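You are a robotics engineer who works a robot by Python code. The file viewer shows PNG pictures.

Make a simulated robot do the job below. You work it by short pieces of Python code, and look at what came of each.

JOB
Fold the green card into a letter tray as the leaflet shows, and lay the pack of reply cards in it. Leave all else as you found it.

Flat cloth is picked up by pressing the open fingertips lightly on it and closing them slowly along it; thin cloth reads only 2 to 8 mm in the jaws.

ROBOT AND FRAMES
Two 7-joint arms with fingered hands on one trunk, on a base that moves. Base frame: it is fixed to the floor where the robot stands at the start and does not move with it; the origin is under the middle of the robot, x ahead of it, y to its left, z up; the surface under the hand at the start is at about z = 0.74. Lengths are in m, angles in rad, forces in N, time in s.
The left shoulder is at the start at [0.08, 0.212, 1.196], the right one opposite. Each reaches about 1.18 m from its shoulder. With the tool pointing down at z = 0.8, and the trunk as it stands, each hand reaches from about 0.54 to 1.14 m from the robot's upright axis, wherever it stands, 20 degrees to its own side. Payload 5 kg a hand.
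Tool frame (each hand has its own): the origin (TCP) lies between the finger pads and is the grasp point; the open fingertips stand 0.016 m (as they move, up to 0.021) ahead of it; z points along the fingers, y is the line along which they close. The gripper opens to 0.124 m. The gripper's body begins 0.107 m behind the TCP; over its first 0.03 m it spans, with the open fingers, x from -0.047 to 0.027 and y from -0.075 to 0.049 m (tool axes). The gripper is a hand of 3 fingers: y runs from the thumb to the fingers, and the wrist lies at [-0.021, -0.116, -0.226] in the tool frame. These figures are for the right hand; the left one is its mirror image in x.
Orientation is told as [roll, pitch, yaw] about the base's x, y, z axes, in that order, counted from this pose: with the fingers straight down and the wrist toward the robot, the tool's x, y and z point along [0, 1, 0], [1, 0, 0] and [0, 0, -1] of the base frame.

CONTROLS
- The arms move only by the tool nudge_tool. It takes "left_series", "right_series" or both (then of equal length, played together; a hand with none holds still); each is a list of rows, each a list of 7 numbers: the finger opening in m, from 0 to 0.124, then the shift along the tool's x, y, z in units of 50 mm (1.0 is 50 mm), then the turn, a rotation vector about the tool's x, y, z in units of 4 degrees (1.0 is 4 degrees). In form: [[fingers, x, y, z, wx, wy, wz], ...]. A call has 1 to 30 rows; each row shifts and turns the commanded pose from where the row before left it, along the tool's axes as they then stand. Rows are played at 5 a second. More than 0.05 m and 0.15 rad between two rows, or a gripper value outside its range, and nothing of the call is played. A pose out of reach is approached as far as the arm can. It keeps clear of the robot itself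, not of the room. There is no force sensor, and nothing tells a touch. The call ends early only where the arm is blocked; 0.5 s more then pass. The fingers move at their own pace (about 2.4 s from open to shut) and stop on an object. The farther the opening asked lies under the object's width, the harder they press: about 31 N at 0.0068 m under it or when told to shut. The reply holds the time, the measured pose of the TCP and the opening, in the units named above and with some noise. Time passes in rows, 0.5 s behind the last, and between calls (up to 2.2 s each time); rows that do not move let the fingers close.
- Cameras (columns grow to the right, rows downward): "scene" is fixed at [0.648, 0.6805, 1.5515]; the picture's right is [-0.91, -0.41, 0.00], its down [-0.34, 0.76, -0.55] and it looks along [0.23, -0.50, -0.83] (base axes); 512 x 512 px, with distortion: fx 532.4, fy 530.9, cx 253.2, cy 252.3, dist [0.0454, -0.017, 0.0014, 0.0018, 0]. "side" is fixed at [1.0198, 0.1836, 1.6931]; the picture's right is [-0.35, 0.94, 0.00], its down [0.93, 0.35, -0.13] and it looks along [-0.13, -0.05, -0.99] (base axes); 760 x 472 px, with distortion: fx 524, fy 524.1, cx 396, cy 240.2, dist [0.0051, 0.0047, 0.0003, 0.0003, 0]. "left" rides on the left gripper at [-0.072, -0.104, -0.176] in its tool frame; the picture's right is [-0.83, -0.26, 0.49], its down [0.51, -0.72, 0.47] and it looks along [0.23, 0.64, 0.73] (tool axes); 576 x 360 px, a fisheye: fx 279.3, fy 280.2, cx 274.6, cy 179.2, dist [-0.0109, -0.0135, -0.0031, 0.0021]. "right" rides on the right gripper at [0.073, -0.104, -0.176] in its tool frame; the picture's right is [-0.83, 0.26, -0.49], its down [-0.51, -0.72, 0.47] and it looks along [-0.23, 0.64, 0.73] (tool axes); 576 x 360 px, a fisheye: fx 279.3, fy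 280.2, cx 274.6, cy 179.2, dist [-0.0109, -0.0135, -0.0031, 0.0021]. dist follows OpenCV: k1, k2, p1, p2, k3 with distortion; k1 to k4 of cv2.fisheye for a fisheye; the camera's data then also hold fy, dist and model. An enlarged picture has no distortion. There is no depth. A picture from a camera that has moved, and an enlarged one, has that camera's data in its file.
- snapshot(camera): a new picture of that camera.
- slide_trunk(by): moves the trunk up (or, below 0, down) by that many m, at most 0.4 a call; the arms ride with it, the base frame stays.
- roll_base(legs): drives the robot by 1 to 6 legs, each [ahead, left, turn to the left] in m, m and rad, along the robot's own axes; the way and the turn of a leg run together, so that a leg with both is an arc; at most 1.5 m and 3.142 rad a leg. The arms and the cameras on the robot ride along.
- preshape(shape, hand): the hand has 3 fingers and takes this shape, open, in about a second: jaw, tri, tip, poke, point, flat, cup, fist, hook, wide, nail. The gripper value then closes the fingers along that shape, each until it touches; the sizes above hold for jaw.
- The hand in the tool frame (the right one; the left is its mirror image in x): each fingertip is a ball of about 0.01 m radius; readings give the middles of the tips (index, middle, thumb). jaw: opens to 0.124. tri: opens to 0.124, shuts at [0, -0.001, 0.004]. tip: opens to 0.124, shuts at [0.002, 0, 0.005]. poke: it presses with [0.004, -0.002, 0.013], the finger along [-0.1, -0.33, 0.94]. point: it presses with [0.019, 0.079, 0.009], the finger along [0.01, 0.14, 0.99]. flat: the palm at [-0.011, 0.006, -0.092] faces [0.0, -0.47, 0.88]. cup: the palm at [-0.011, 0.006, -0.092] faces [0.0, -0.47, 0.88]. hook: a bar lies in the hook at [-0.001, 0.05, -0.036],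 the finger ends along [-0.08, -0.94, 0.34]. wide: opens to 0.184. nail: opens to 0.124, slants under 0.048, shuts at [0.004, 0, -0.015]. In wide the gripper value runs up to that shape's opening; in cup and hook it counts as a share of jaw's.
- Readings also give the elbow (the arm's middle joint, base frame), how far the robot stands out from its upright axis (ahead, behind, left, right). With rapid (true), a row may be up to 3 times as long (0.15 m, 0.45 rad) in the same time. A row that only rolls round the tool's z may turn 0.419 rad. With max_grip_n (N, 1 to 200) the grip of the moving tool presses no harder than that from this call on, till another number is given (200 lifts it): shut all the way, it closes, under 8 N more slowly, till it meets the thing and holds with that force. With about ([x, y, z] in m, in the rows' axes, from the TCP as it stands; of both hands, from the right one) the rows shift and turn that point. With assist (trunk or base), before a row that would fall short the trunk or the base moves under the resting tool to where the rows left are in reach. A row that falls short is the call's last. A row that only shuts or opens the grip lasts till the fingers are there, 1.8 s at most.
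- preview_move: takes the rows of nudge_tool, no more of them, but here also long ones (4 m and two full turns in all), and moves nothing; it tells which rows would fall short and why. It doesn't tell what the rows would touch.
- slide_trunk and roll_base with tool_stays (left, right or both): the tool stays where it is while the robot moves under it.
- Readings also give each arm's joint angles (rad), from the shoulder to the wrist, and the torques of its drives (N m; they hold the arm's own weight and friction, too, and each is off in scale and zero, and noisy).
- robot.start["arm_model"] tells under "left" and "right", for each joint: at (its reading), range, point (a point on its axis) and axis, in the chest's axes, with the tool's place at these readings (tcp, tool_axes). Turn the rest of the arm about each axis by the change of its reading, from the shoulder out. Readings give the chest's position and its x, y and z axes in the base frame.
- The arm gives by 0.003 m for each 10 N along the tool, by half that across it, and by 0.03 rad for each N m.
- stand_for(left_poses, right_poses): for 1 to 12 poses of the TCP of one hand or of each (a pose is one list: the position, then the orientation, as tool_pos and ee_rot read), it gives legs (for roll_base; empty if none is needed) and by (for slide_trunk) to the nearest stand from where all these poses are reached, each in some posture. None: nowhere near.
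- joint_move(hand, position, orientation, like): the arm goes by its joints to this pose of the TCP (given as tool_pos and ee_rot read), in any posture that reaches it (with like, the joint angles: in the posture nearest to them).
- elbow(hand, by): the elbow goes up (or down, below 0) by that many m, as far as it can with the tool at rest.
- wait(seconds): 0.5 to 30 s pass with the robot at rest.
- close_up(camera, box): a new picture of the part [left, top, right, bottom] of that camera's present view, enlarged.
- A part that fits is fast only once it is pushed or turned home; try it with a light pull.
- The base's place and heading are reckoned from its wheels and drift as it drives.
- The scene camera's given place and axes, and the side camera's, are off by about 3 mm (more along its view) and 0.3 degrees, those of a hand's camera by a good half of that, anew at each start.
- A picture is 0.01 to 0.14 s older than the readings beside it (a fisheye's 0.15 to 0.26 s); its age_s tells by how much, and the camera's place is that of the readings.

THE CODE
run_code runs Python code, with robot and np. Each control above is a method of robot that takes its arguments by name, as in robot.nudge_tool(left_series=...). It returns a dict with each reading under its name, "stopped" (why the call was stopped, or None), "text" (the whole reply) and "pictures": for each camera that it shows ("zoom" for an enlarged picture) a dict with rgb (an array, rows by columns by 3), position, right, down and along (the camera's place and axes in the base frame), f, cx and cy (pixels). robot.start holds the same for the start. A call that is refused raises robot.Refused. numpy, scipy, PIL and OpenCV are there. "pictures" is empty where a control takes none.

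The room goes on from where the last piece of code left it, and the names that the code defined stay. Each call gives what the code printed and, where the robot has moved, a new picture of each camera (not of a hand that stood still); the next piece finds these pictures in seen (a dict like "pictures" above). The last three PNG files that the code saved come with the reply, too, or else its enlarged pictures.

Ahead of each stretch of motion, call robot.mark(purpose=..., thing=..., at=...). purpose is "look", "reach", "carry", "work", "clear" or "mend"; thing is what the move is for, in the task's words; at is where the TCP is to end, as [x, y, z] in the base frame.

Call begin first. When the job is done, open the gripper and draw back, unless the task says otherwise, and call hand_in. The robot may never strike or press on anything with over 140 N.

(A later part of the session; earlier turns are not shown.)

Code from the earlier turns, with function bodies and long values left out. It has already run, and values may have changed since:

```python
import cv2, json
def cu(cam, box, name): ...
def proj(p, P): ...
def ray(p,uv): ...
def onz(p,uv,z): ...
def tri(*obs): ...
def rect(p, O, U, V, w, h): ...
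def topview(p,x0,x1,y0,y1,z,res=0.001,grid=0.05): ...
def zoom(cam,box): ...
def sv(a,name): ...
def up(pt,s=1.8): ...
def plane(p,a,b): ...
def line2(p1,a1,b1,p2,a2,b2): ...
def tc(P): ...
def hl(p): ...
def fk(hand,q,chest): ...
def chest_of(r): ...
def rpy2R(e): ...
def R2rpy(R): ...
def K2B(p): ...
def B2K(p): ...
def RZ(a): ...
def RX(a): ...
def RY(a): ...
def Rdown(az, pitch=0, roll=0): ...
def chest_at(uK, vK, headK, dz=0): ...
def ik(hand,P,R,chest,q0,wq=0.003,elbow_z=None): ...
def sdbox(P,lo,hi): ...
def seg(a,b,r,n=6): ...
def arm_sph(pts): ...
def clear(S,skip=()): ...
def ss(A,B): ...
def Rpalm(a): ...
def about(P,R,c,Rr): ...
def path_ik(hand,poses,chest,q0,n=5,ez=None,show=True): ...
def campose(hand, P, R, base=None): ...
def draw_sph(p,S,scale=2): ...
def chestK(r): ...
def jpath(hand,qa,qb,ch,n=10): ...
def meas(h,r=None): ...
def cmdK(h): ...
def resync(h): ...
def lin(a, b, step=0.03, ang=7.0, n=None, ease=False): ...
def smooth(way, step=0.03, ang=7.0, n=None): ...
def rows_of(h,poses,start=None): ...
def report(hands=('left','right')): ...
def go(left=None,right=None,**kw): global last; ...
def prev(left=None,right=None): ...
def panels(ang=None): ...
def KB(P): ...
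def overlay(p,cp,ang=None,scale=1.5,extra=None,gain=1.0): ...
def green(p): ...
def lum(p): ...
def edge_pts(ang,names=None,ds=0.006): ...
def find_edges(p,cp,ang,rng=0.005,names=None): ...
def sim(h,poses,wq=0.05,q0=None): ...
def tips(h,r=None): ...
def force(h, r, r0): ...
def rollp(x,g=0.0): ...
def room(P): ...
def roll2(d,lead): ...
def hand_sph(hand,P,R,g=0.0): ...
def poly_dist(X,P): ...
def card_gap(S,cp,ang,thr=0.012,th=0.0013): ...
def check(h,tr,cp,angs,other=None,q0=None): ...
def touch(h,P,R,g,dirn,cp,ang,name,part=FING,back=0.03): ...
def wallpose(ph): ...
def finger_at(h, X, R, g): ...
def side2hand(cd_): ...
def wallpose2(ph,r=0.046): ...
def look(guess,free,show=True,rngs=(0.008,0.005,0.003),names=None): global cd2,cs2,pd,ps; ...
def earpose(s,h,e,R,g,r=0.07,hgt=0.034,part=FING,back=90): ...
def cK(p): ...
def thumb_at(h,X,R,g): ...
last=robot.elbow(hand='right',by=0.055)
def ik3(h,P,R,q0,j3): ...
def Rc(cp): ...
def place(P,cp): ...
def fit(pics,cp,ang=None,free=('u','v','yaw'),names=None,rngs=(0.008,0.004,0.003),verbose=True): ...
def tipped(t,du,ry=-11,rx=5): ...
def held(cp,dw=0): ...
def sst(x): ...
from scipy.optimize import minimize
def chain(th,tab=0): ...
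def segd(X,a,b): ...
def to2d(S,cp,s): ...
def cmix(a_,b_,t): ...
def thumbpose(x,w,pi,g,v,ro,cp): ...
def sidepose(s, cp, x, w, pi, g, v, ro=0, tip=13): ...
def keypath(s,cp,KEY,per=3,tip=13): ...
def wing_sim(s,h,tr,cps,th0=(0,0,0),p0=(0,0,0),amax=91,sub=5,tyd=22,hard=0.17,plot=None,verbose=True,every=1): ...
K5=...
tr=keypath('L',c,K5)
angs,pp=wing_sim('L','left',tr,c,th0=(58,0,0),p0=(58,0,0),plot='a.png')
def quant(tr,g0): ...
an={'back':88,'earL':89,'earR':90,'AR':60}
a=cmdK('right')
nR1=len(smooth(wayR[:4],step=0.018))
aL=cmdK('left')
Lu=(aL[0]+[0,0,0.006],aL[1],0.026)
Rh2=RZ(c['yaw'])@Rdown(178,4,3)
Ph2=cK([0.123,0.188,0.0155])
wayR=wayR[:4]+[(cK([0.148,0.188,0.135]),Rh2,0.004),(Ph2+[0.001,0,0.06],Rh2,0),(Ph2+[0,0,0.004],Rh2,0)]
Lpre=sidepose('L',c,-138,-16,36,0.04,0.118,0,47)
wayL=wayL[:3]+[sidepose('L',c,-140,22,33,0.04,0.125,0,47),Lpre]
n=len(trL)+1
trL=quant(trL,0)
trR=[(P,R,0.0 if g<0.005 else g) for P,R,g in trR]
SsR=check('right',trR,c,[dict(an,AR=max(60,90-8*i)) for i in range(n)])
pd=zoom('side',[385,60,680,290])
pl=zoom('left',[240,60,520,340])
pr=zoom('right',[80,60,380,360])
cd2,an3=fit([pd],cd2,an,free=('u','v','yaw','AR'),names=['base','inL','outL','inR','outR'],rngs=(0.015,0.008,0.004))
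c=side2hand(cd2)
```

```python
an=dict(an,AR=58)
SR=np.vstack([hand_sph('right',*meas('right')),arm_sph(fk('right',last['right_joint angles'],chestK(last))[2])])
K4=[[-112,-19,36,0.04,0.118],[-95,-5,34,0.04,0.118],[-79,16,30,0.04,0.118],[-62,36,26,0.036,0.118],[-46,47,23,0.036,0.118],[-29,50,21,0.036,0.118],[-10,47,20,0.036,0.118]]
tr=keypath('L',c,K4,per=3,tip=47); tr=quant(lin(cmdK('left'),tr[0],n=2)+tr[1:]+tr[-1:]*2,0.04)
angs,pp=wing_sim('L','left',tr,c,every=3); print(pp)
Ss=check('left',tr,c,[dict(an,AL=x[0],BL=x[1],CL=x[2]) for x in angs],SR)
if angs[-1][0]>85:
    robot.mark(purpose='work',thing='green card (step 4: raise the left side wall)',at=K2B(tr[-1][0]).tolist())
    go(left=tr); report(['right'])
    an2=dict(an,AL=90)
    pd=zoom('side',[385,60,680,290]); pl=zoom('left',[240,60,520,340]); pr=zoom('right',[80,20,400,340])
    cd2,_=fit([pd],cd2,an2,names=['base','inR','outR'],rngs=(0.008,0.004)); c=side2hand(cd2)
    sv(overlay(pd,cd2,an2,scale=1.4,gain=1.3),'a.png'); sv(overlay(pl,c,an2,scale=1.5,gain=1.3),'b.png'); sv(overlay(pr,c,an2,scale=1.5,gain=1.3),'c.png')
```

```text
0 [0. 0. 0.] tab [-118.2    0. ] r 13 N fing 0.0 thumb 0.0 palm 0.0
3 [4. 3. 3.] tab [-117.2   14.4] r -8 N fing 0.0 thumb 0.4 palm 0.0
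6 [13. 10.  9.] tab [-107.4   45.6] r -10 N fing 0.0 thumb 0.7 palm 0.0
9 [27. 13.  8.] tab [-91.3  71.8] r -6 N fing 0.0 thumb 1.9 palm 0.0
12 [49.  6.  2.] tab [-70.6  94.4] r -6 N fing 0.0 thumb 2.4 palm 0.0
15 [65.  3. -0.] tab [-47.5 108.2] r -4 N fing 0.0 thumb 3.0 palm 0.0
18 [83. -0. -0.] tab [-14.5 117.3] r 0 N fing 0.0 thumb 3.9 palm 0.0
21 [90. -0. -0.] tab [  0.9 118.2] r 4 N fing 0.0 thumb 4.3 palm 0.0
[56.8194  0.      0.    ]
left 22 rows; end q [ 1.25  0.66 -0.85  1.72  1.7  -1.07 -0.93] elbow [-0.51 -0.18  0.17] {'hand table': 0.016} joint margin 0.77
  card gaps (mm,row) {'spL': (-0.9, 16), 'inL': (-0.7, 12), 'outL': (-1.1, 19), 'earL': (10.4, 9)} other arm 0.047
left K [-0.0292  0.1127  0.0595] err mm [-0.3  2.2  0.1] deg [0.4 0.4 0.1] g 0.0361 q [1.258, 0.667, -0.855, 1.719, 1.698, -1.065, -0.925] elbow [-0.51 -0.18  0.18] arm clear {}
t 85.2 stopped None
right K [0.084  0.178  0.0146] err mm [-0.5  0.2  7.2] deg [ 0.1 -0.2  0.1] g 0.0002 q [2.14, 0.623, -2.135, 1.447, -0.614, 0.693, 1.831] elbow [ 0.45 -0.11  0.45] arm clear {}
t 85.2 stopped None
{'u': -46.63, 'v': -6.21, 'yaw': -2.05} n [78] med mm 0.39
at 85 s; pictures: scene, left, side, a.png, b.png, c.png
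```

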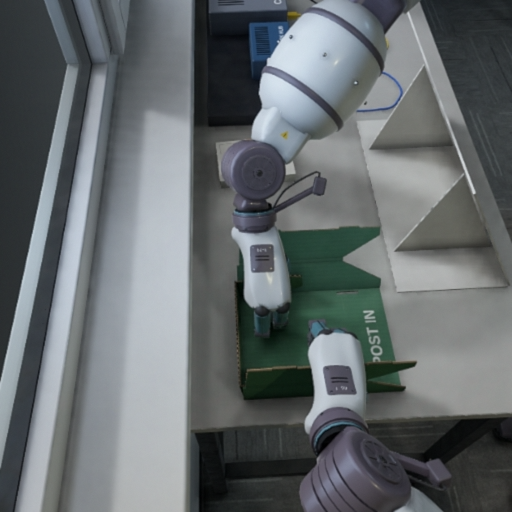

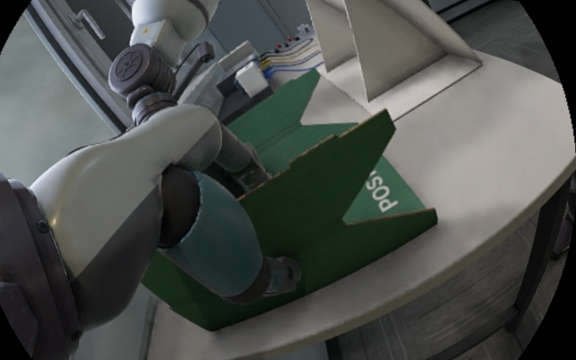

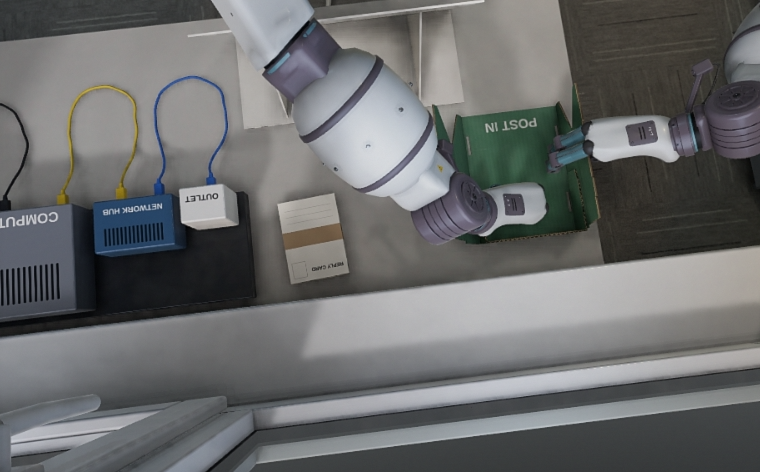

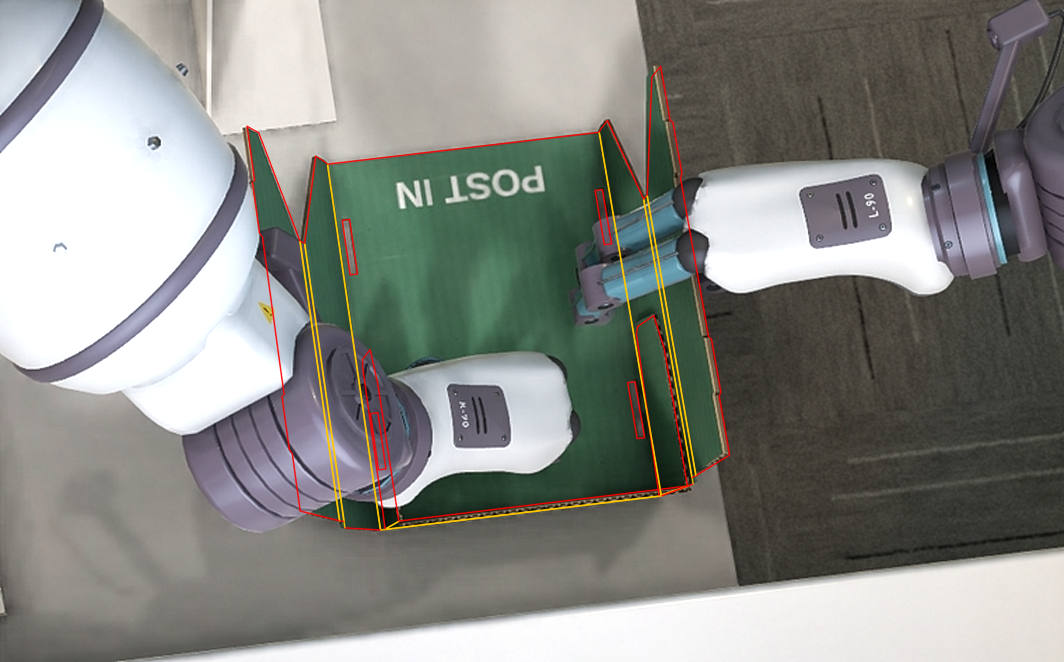

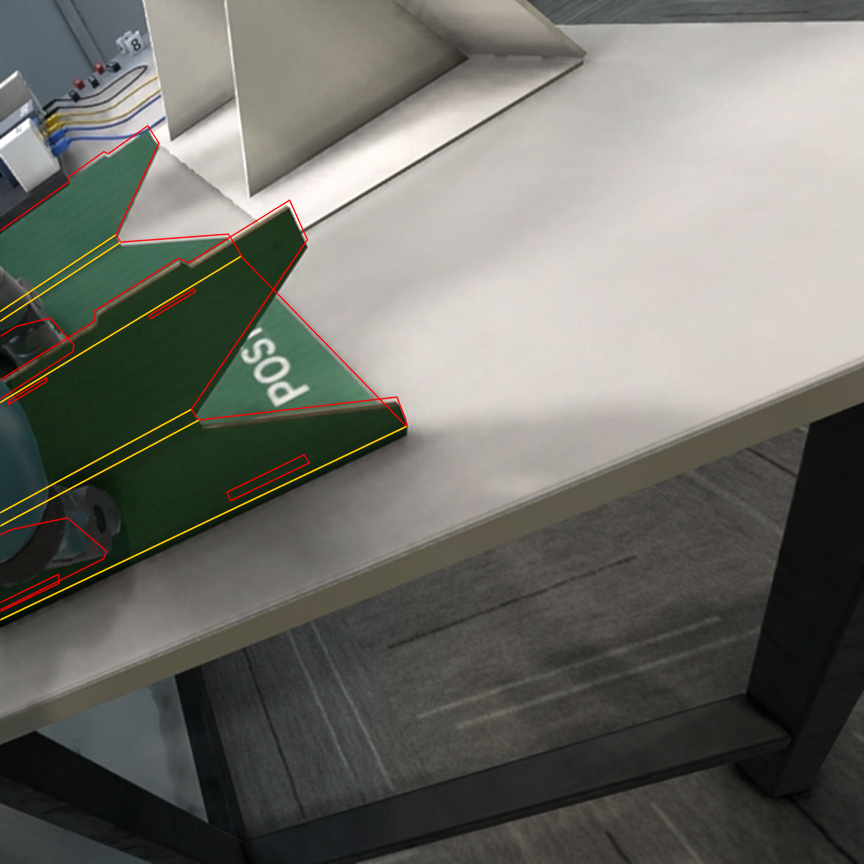

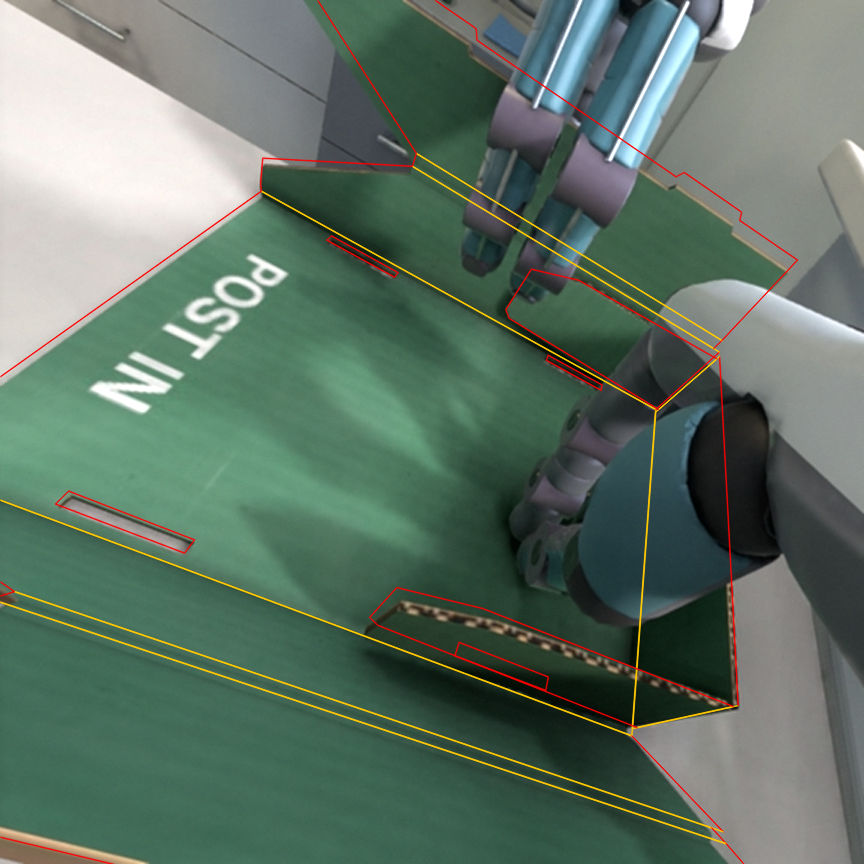

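```python
a=cmdK('left'); print(to2d(hand_sph('left',*a),c,'L')[[13,47]])
vv=0.118
KH=[[43,66,20,0.036,vv],[14,94,20,0.036,vv],[-26,121,20,0.036,vv],[-66,123,20,0.036,vv],[-88,102,20,0.036,vv],[-80,82,20,0.036,vv]]
K5a=[[-80,82,20,0.036,vv],[-48,84,20,0.036,vv],[-12,91,20,0.036,vv],[18,88,22,0.036,vv],[34,73,22,0.036,vv],[42,55,16,0.036,vv]]
K5b=[[42,55,16,0.036,vv],[39.5,39,5,0.030,vv],[33,30,-2,0.0235,vv],[26,25,-7,0.017,vv],[19,23,-9,0.010,vv]]
trH=keypath('L',c,KH,per=2)[1:]; tr5=keypath('L',c,K5a,per=3)[1:]; tr5+=tr5[-1:]
trb=quant(keypath('L',c,K5b,per=2)[1:],0.036)
angs,pp=wing_sim('L','left',trH+tr5+trb,c,th0=(90,0,0),p0=(57,0,0),every=2,plot='a.png'); print(pp)
Ss=check('left',trH+tr5+trb,c,an,SR)
print([card_gap(SR,c,dict(an,AL=x[0],BL=x[1],CL=x[2]),0.03).get('inL') for x in angs[18:28]])
```

```text
[[ 42.4409  65.3024  10.2   ]
 [-10.7956  47.      10.2   ]]
0 [78.  4.  1.] tab [-18.7 116.6] r 15 N fing 0.0 thumb 2.0 palm 0.0
2 [61.  3.  2.] tab [-52. 106.] r 42 N fing 0.0 thumb 0.2 palm 0.0
4 [57.  0.  0.] tab [-64.4  99.1] r 67 N fing 0.0 thumb 0.0 palm 0.0
6 [57.  0.  0.] tab [-64.4  99.1] r 79 N fing 0.0 thumb 0.0 palm 0.0
8 [57.  0.  0.] tab [-64.4  99.1] r 63 N fing 0.0 thumb 0.0 palm 0.0
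10 [60.  2.  2.] tab [-55.7 104.2] r 43 N fing 0.2 thumb 0.0 palm 0.0
12 [67.  7.  6.] tab [-33.7 112.5] r 31 N fing 0.5 thumb 0.0 palm 0.0
14 [74. 13. 11.] tab [ -7.2 115.6] r 28 N fing 1.0 thumb 0.0 palm 0.0
16 [86. 16. 13.] tab [ 21.6 112.4] r 27 N fing 2.1 thumb 0.0 palm 0.0
18 [91. 28. 19.] tab [46.  98.8] r 28 N fing 2.9 thumb 0.0 palm 0.0
20 [77. 54. 36.] tab [46.8 71.8] r 42 N fing 2.5 thumb 0.0 palm 0.0
22 [85. 59. 39.] tab [56.6 55.4] r 36 N fing 2.9 thumb 1.4 palm 0.0
24 [88. 66. 47.] tab [56.3 38.1] r 37 N fing 3.0 thumb 3.0 palm 0.0
26 [86. 70. 55.] tab [50.7 28.9] r 40 N fing 2.9 thumb 3.6 palm 0.0
28 [87. 77. 65.] tab [40.7 15.1] r 41 N fing 3.1 thumb 5.1 palm 0.0
30 [85. 82. 73.] tab [29.9  7.7] r 40 N fing 3.3 thumb 5.9 palm 0.0
32 [84. 85. 80.] tab [20.4  3.3] r 39 N fing 3.5 thumb 6.8 palm 0.0
[57.2861 53.9131 57.2074]
left 34 rows; end q [ 1.47  0.58 -1.09  1.7   1.35 -1.32 -0.62] elbow [-0.47 -0.12  0.22] {'hand table': 0.015} joint margin 0.69
  card gaps (mm,row) {'earL': (3.1, 27), 'base': (11.5, 33)} other arm 0.030
[None, None, None, 29.1, 26.6, 27.9, None, None, None, None]
at 85 s; pictures: a.png
```

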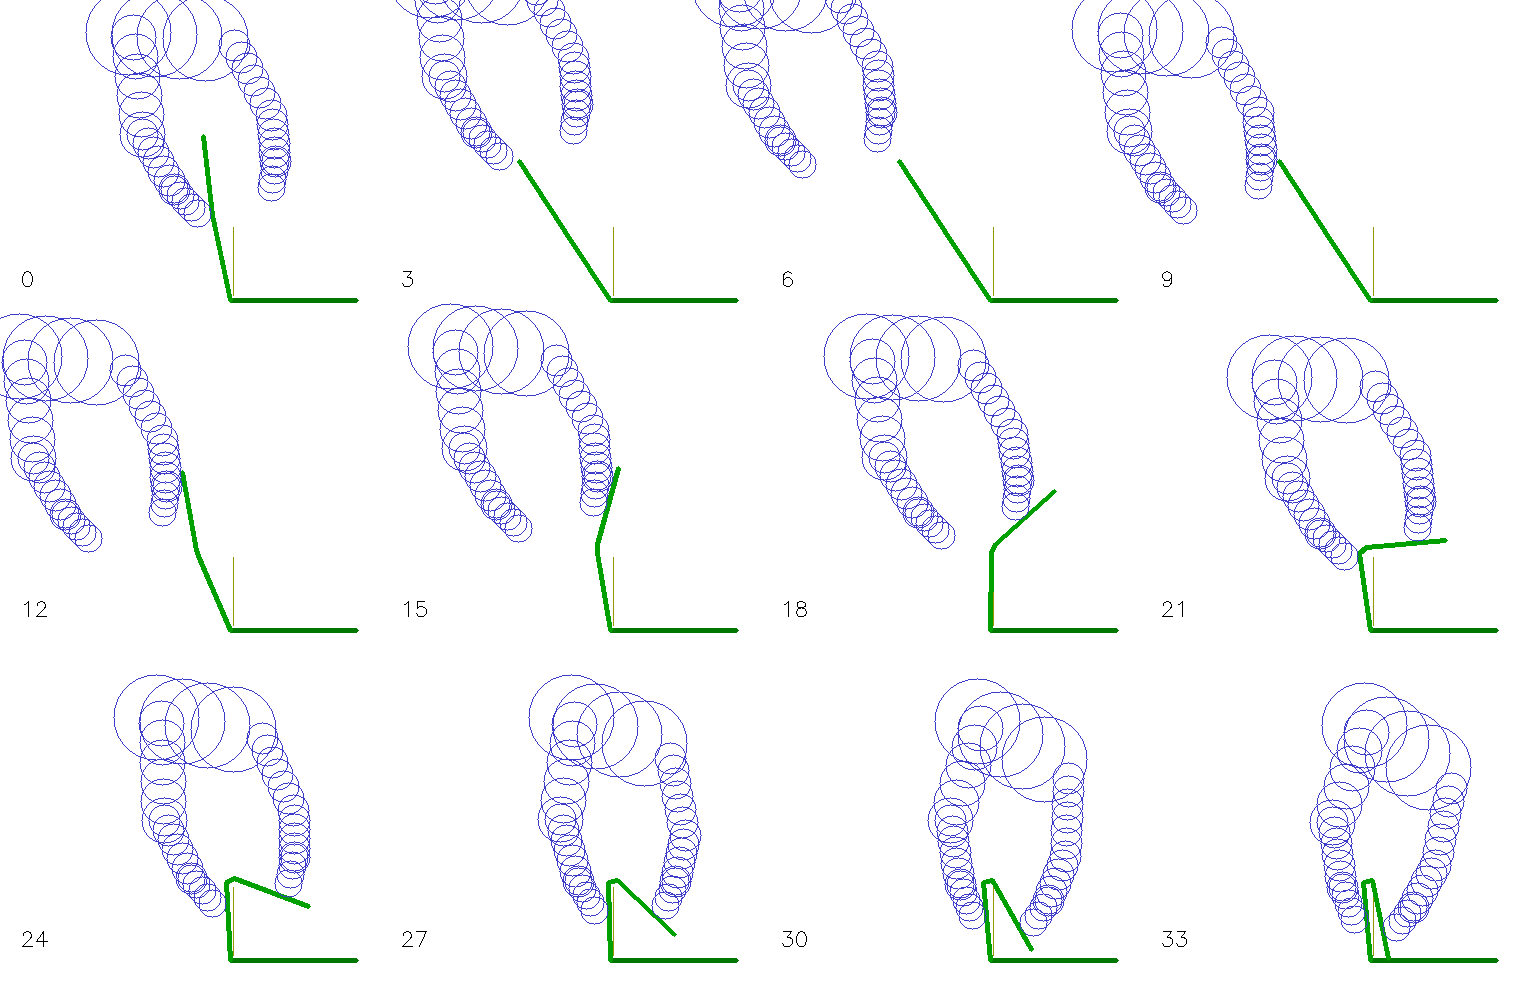

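```python
K5a=[[-80,82,20,0.036,vv],[-48,84,20,0.036,vv],[-12,91,20,0.036,vv],[18,88,22,0.036,vv],[35,74,23,0.036,vv],[43,55,16,0.036,vv]]
tr5=keypath('L',c,K5a,per=3)[1:]; tr5+=tr5[-1:]
robot.mark(purpose='work',thing='green card (step 5: roll the left inner wall over the ear)',at=K2B(trb[-1][0]).tolist())
go(left=trH+tr5,max_grip_n=28); report(['right'])
def tips2d(h,s): return np.round(to2d(np.c_[tips(h),np.zeros(3)],c,s)[:,:2],1).tolist()
print(tips2d('left','L'))
an2=dict(an,AL=89,BL=66,CL=47)
pd=zoom('side',[440,80,640,260]); pl=zoom('left',[220,140,440,360]); pr=zoom('right',[120,40,360,280])
sv(overlay(pd,cd2,an2,scale=1.4,gain=1.3),'a.png'); sv(overlay(pl,c,an2,scale=1.5,gain=1.5),'b.png'); sv(overlay(pr,c,an2,scale=1.5,gain=1.3),'c.png')
```

```text
left K [-0.0276  0.1203  0.0524] err mm [0.7 0.7 1.4] deg [ 0.3 -0.2  0.2] g 0.0371 q [1.286, 0.646, -0.878, 1.698, 1.644, -1.096, -0.89] elbow [-0.5  -0.17  0.18] arm clear {}
t 90.8 stopped None
right K [0.0841 0.1781 0.0153] err mm [-0.5  0.3  7.9] deg [-0.  -0.2  0.1] g 0.0002 q [2.142, 0.623, -2.135, 1.449, -0.614, 0.693, 1.833] elbow [ 0.45 -0.11  0.45] arm clear {}
t 90.8 stopped None
[[44.0, 55.6], [44.1, 56.1], [-11.4, 41.1]]
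at 91 s; pictures: scene, left, side, a.png, b.png, c.png
```

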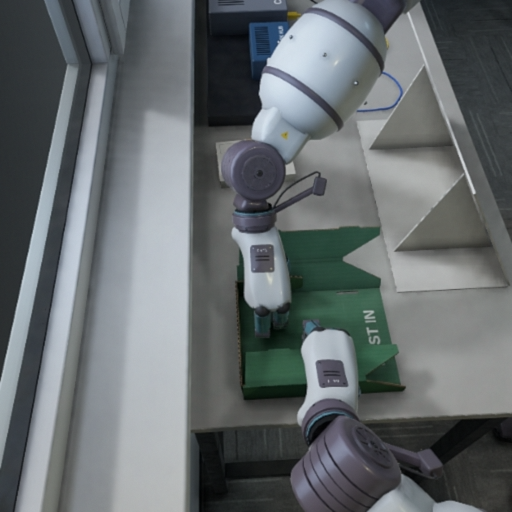

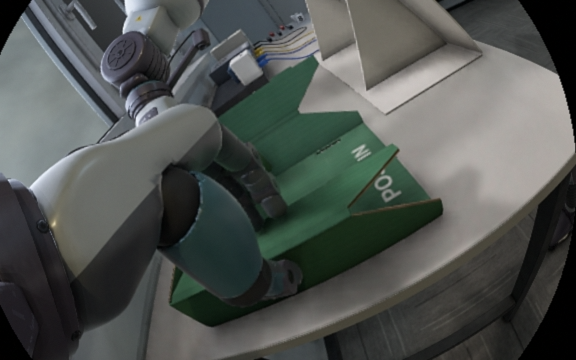

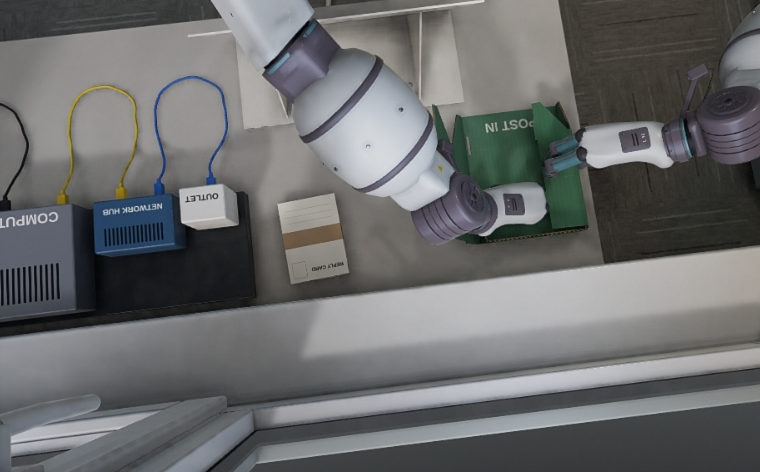

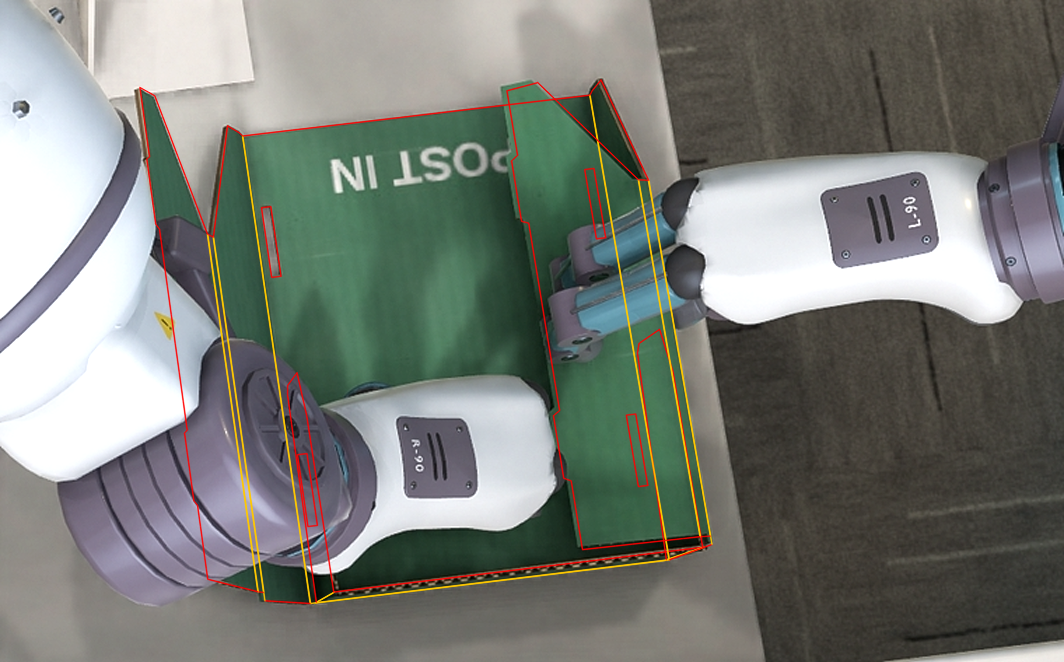

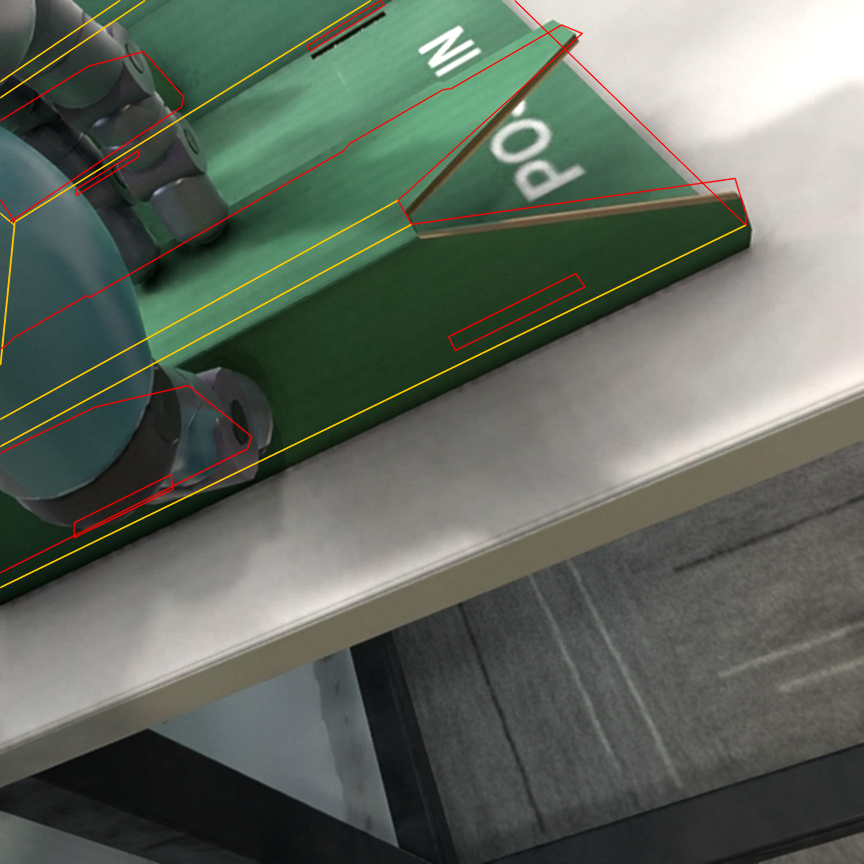

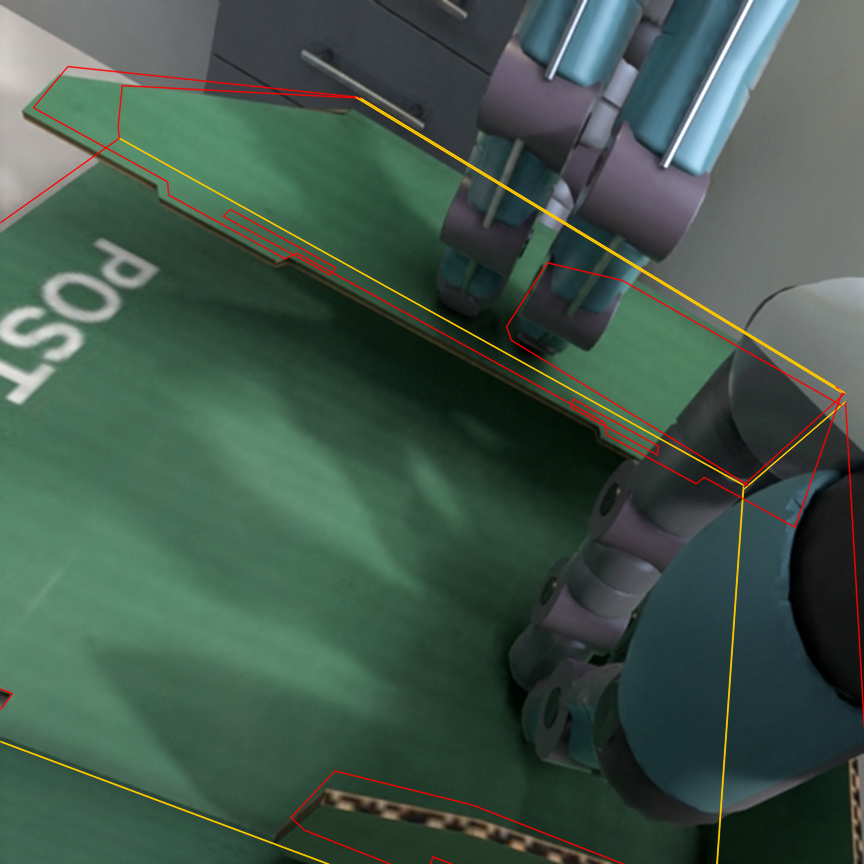

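```python
K5b=[[43,55,16,0.036,vv],[40.5,39,5,0.030,vv],[34,30,-2,0.0235,vv],[27,25,-6,0.017,vv],[20,23,-7,0.010,vv]]
trb=quant(keypath('L',c,K5b,per=3)[1:],0.036)
Pend,Rend,_=sidepose('L',c,18.6,23,-7,0.009,vv)
trb+= [(Pend,Rend,0.005),(Pend,Rend,0.0),(Pend,Rend,0.0)]
print([round(t[2],4) for t in trb])
go(left=trb); report(['right']); print(tips2d('left','L'))
an2=dict(an,AL=90,BL=90,CL=90)
pd=zoom('side',[500,90,620,250]); pl=zoom('left',[260,170,460,360]); pr=zoom('right',[135,50,315,230])
sv(overlay(pd,cd2,an2,scale=1.4,gain=1.3),'a.png'); sv(np.clip(cv2.resize(pl['rgb'],None,fx=1.5,fy=1.5)*1.6,0,255).astype(np.uint8),'b.png'); sv(np.clip(cv2.resize(pr['rgb'],None,fx=1.7,fy=1.7)*1.5,0,255).astype(np.uint8),'c.png')
```

```text
[0.036, np.float64(0.0321), np.float64(0.0321), np.float64(0.0279), np.float64(0.0279), np.float64(0.0235), np.float64(0.0235), np.float64(0.0192), np.float64(0.0192), np.float64(0.0147), np.float64(0.0147), np.float64(0.01), 0.005, 0.0, 0.0]
left K [-0.0381  0.1212  0.028 ] err mm [ 0.5  1.2 -0.7] deg [ 0.2 -0.2 -0.1] g 0.0345 q [1.457, 0.592, -1.079, 1.696, 1.368, -1.29, -0.639] elbow [-0.48 -0.12  0.22] arm clear {}
t 103.5 stopped None
right K [0.0841 0.1781 0.0152] err mm [-0.5  0.3  7.8] deg [-0.  -0.2  0.1] g 0.0002 q [2.14, 0.623, -2.135, 1.449, -0.614, 0.693, 1.831] elbow [ 0.45 -0.11  0.45] arm clear {}
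t 103.5 stopped None
[[29.0, 22.0], [30.0, 22.3], [-16.2, 29.7]]
at 106 s; pictures: scene, left, side, a.png, b.png, c.png
```

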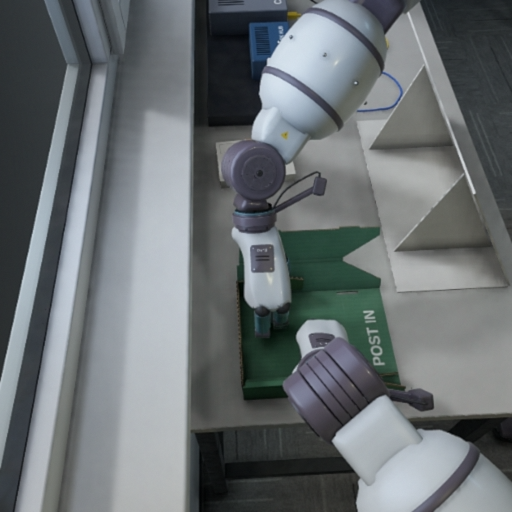

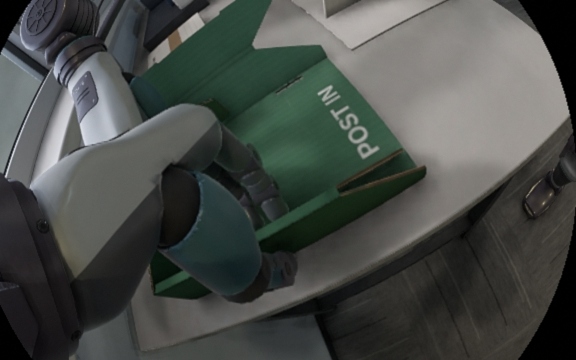

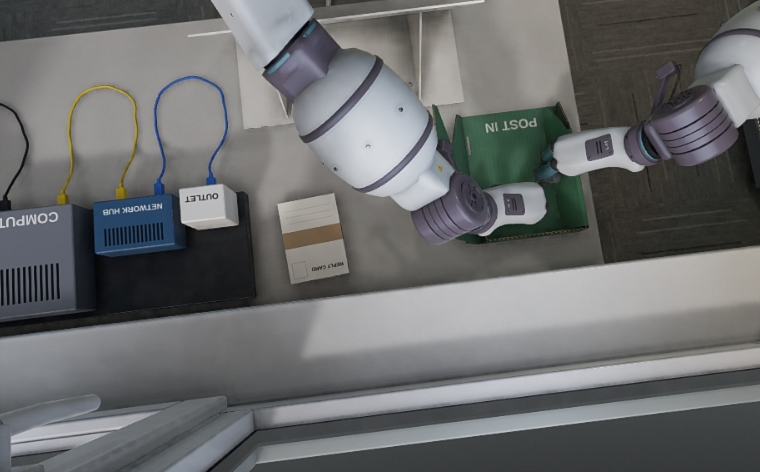

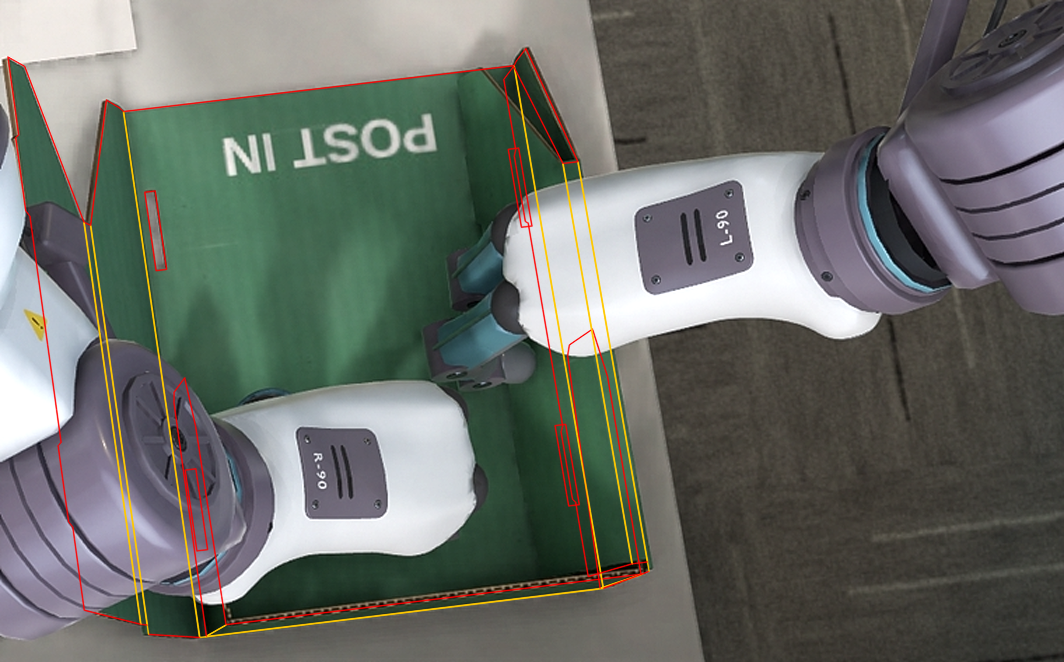

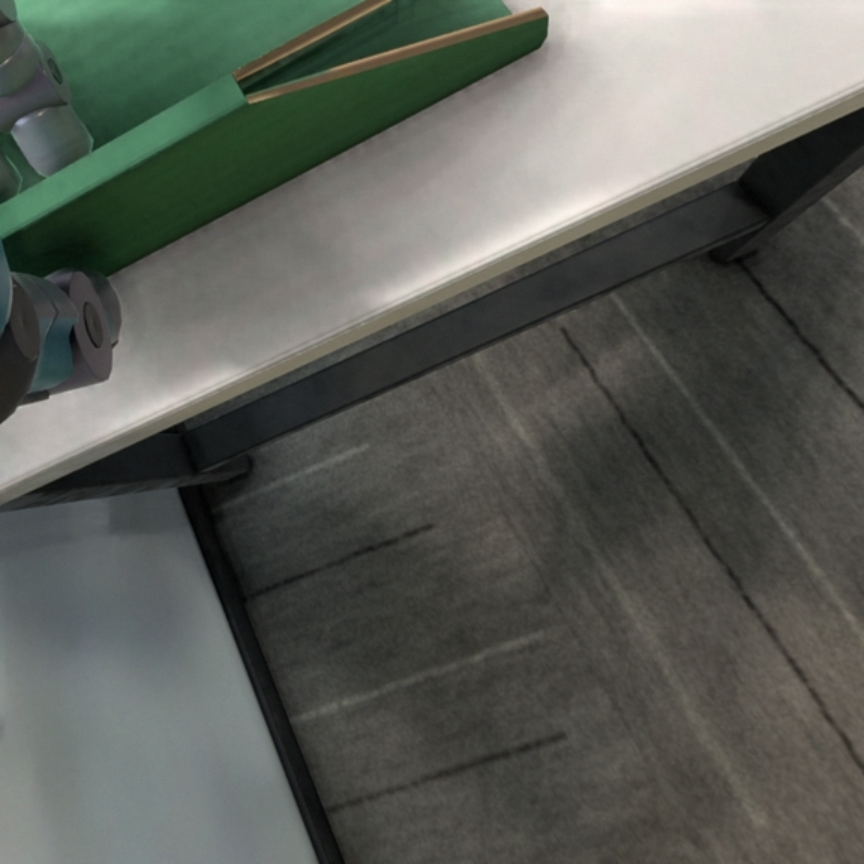

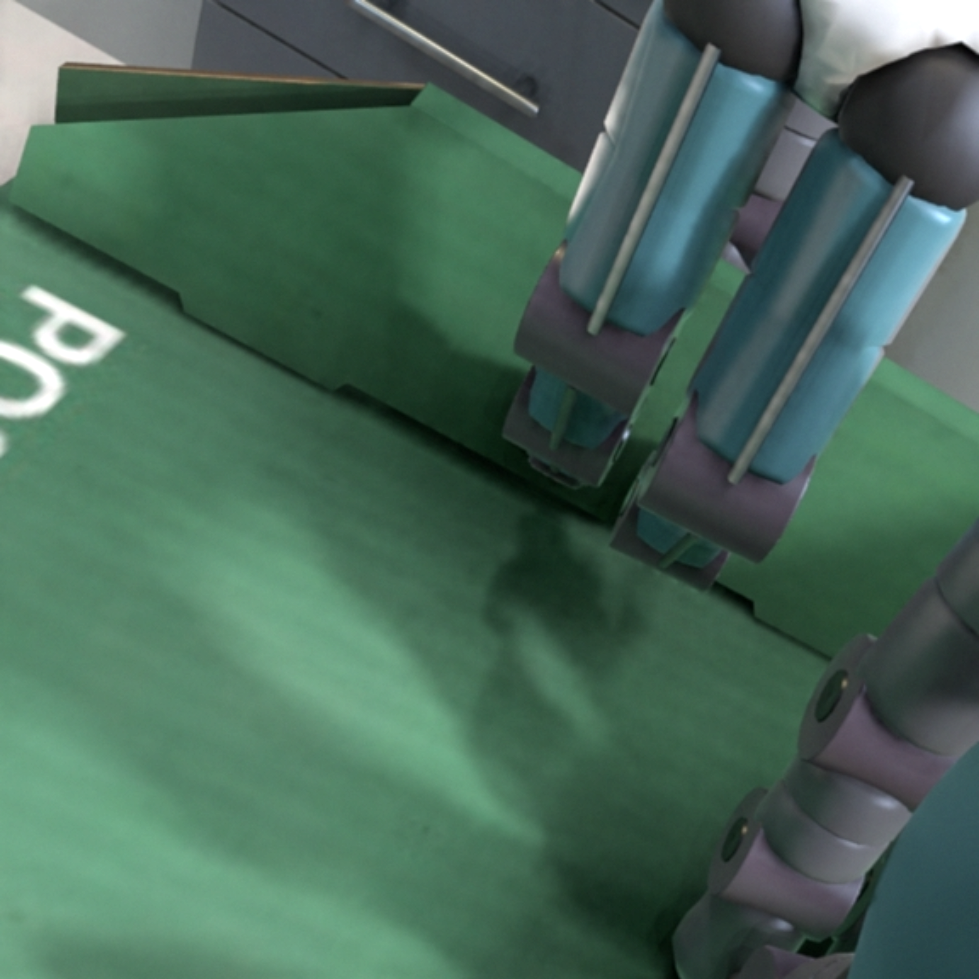

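```python
print(last['text'])
z=zoom('left',[235,225,325,315]); sv(np.clip(cv2.resize(z['rgb'],None,fx=1.5,fy=1.5)*2.2,0,255).astype(np.uint8),'a.png')
z=zoom('left',[325,130,435,240]); sv(np.clip(cv2.resize(z['rgb'],None,fx=1.6,fy=1.6)*1.8,0,255).astype(np.uint8),'b.png')
z=zoom('scene',[230,330,320,420]); sv(np.clip(cv2.resize(z['rgb'],None,fx=1.6,fy=1.6)*1.8,0,255).astype(np.uint8),'c.png')
```

```text
t: 103.5
left_tool_pos: [0.668, 0.3871, 0.772]
left_ee_rot: [0.003, 0.119, -1.097]
left_grip_width: 0.0345
left_shape: jaw
left_fingertips: [[-0.0085, 0.0246, 0.0037], [0.015, 0.0255, 0.0033], [0.0001, -0.0212, 0.0014]]
left_joint angles: [1.457, 0.592, -1.079, 1.696, 1.368, -1.29, -0.639]
left_joint torques: [34.57, 6.1, 16.17, 6.73, -0.27, 0.27, 0.02]
left_elbow: [0.244, 0.6518, 0.9619]
right_tool_pos: [0.7776, 0.3086, 0.7592]
right_ee_rot: [0.053, -0.067, 1.994]
right_grip_width: 0.0002
right_shape: jaw
right_fingertips: [[0.0087, 0.0057, 0.0055], [-0.0159, 0.0042, 0.0034], [-0.0005, -0.0056, 0.0023]]
right_joint angles: [2.14, 0.623, -2.135, 1.449, -0.614, 0.693, 1.831]
right_joint torques: [37.31, -1.47, 12.97, 0.35, -0.27, -0.48, 0.28]
right_elbow: [0.7041, -0.1485, 1.1948]
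left joints allow a turn about the tool's z of: [2.618, -2.094]
trunk travel left (down, up): [-0.391, 0.173]
robot x, y, heading: [0.0635, 0.0564, 0.456]
stands out: [0.843, 0.275, 0.545, 0.563]
chest position: [0.1179, 0.0838, 1.2066]
chest axes: [[0.7761, 0.3804, -0.503], [-0.4401, 0.898, 0.0002], [0.4517, 0.2212, 0.8643]]
at 110 s; pictures: a.png, b.png, c.png
```

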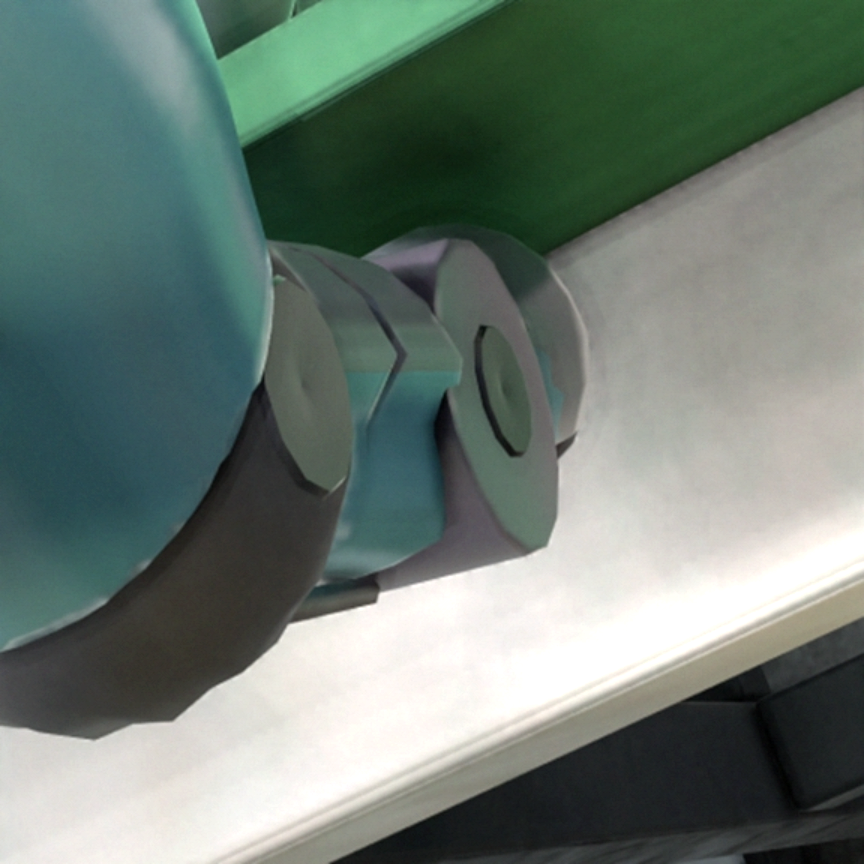

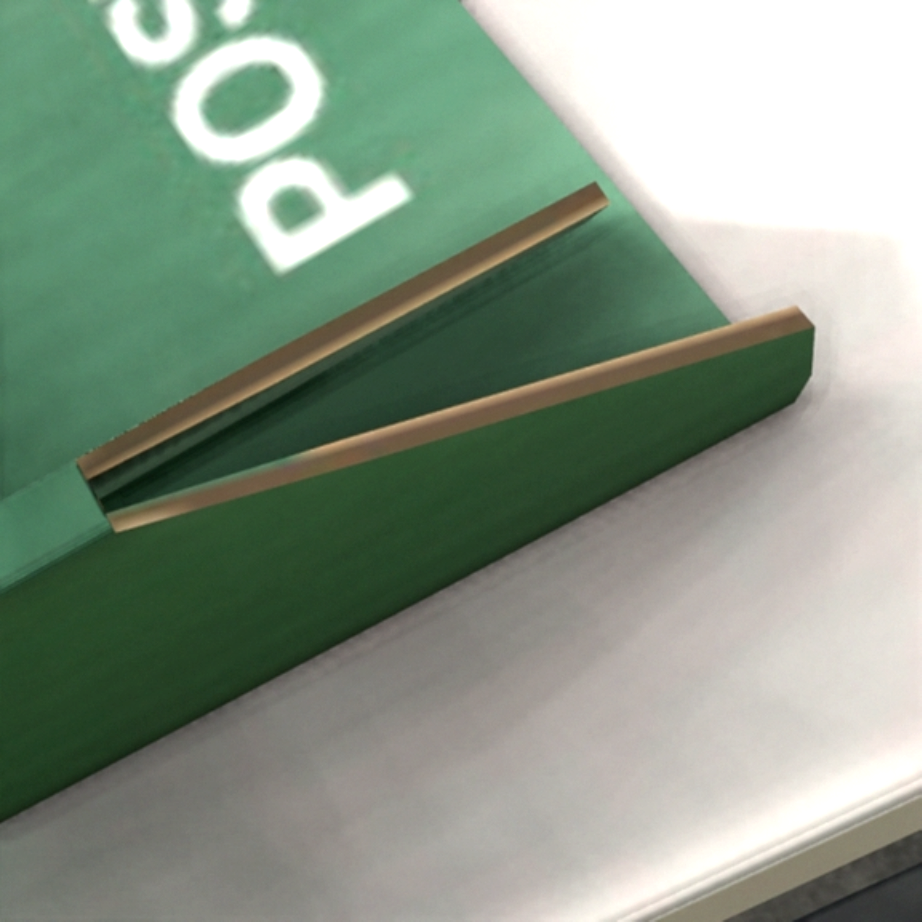

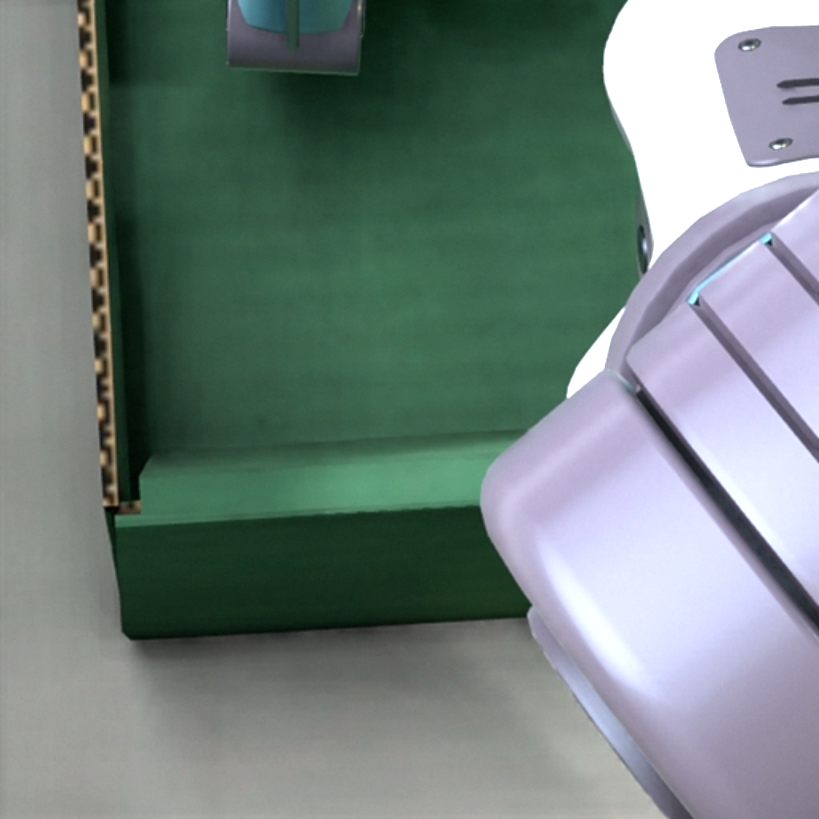

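```python
last=robot.wait(seconds=0.5); print(last['t'],last['left_grip_width'],last['left_fingertips'],last['left_joint torques']); print(tips2d('left','L')); report()
```

```text
112.2 0.0345 [[-0.0085, 0.0246, 0.0037], [0.015, 0.0255, 0.0033], [0.0001, -0.0212, 0.0014]] [35.61, 6.64, 16.55, 5.76, -0.17, 0.15, 0.02]
[[29.0, 22.0], [30.0, 22.3], [-16.2, 29.7]]
left K [-0.0381  0.1212  0.028 ] err mm [ 0.5  1.2 -0.7] deg [ 0.2 -0.2 -0.1] g 0.0345 q [1.457, 0.592, -1.079, 1.696, 1.368, -1.29, -0.639] elbow [-0.48 -0.12  0.22] arm clear {}
right K [0.0841 0.1781 0.0152] err mm [-0.5  0.3  7.8] deg [-0.  -0.2  0.1] g 0.0002 q [2.14, 0.623, -2.135, 1.449, -0.614, 0.693, 1.831] elbow [ 0.45 -0.11  0.45] arm clear {}
t 112.2 stopped None
at 113 s; pictures: scene, side
```

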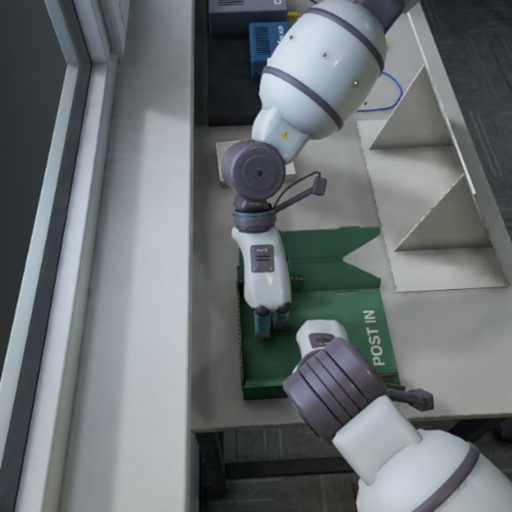

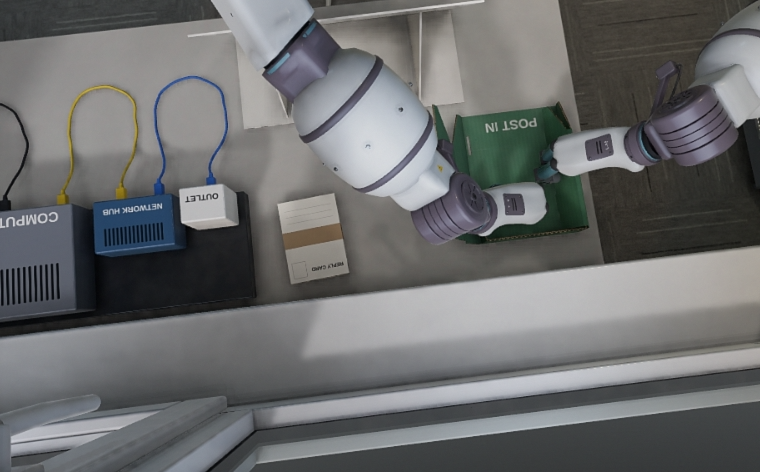

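```python
import inspect
print(last['text'])
print(c, cd2, an)
a=zoom('right',[135,50,315,230]); b=zoom('left',[325,130,435,240]); d=zoom('scene',[200,280,380,460])
```

```text
t: 112.2
left_tool_pos: [0.668, 0.3871, 0.772]
left_ee_rot: [0.003, 0.119, -1.097]
left_grip_width: 0.0345
left_shape: jaw
left_fingertips: [[-0.0085, 0.0246, 0.0037], [0.015, 0.0255, 0.0033], [0.0001, -0.0212, 0.0014]]
left_joint angles: [1.457, 0.592, -1.079, 1.696, 1.368, -1.29, -0.639]
left_joint torques: [35.61, 6.64, 16.55, 5.76, -0.17, 0.15, 0.02]
left_elbow: [0.244, 0.6518, 0.9619]
right_tool_pos: [0.7776, 0.3086, 0.7592]
right_ee_rot: [0.053, -0.067, 1.994]
right_grip_width: 0.0002
right_shape: jaw
right_fingertips: [[0.0087, 0.0057, 0.0055], [-0.0159, 0.0042, 0.0034], [-0.0005, -0.0056, 0.0023]]
right_joint angles: [2.14, 0.623, -2.135, 1.449, -0.614, 0.693, 1.831]
right_joint torques: [37.32, -1.19, 13.46, 0.48, -0.32, -0.5, 0.14]
right_elbow: [0.7041, -0.1485, 1.1948]
trunk travel left (down, up): [-0.391, 0.173]
robot x, y, heading: [0.0635, 0.0564, 0.456]
stands out: [0.843, 0.275, 0.545, 0.563]
chest position: [0.1179, 0.0838, 1.2066]
chest axes: [[0.7761, 0.3804, -0.503], [-0.4401, 0.898, 0.0002], [0.4517, 0.2212, 0.8643]]
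{'u': -0.04803000411666813, 'v': -0.00650894219406974, 'w': -0.0006, 'yaw': -2.1752974418004953} {'u': -0.04663000411666813, 'v': -0.00620894219406974, 'w': 0, 'yaw': -2.0452974418004954, 'rx': 0, 'ry': 0} {'back': 88, 'earL': 89, 'earR': 90, 'AR': 58}
at 116 s; pictures: 175_zoom.png, 176_zoom.png, 177_zoom.png
```

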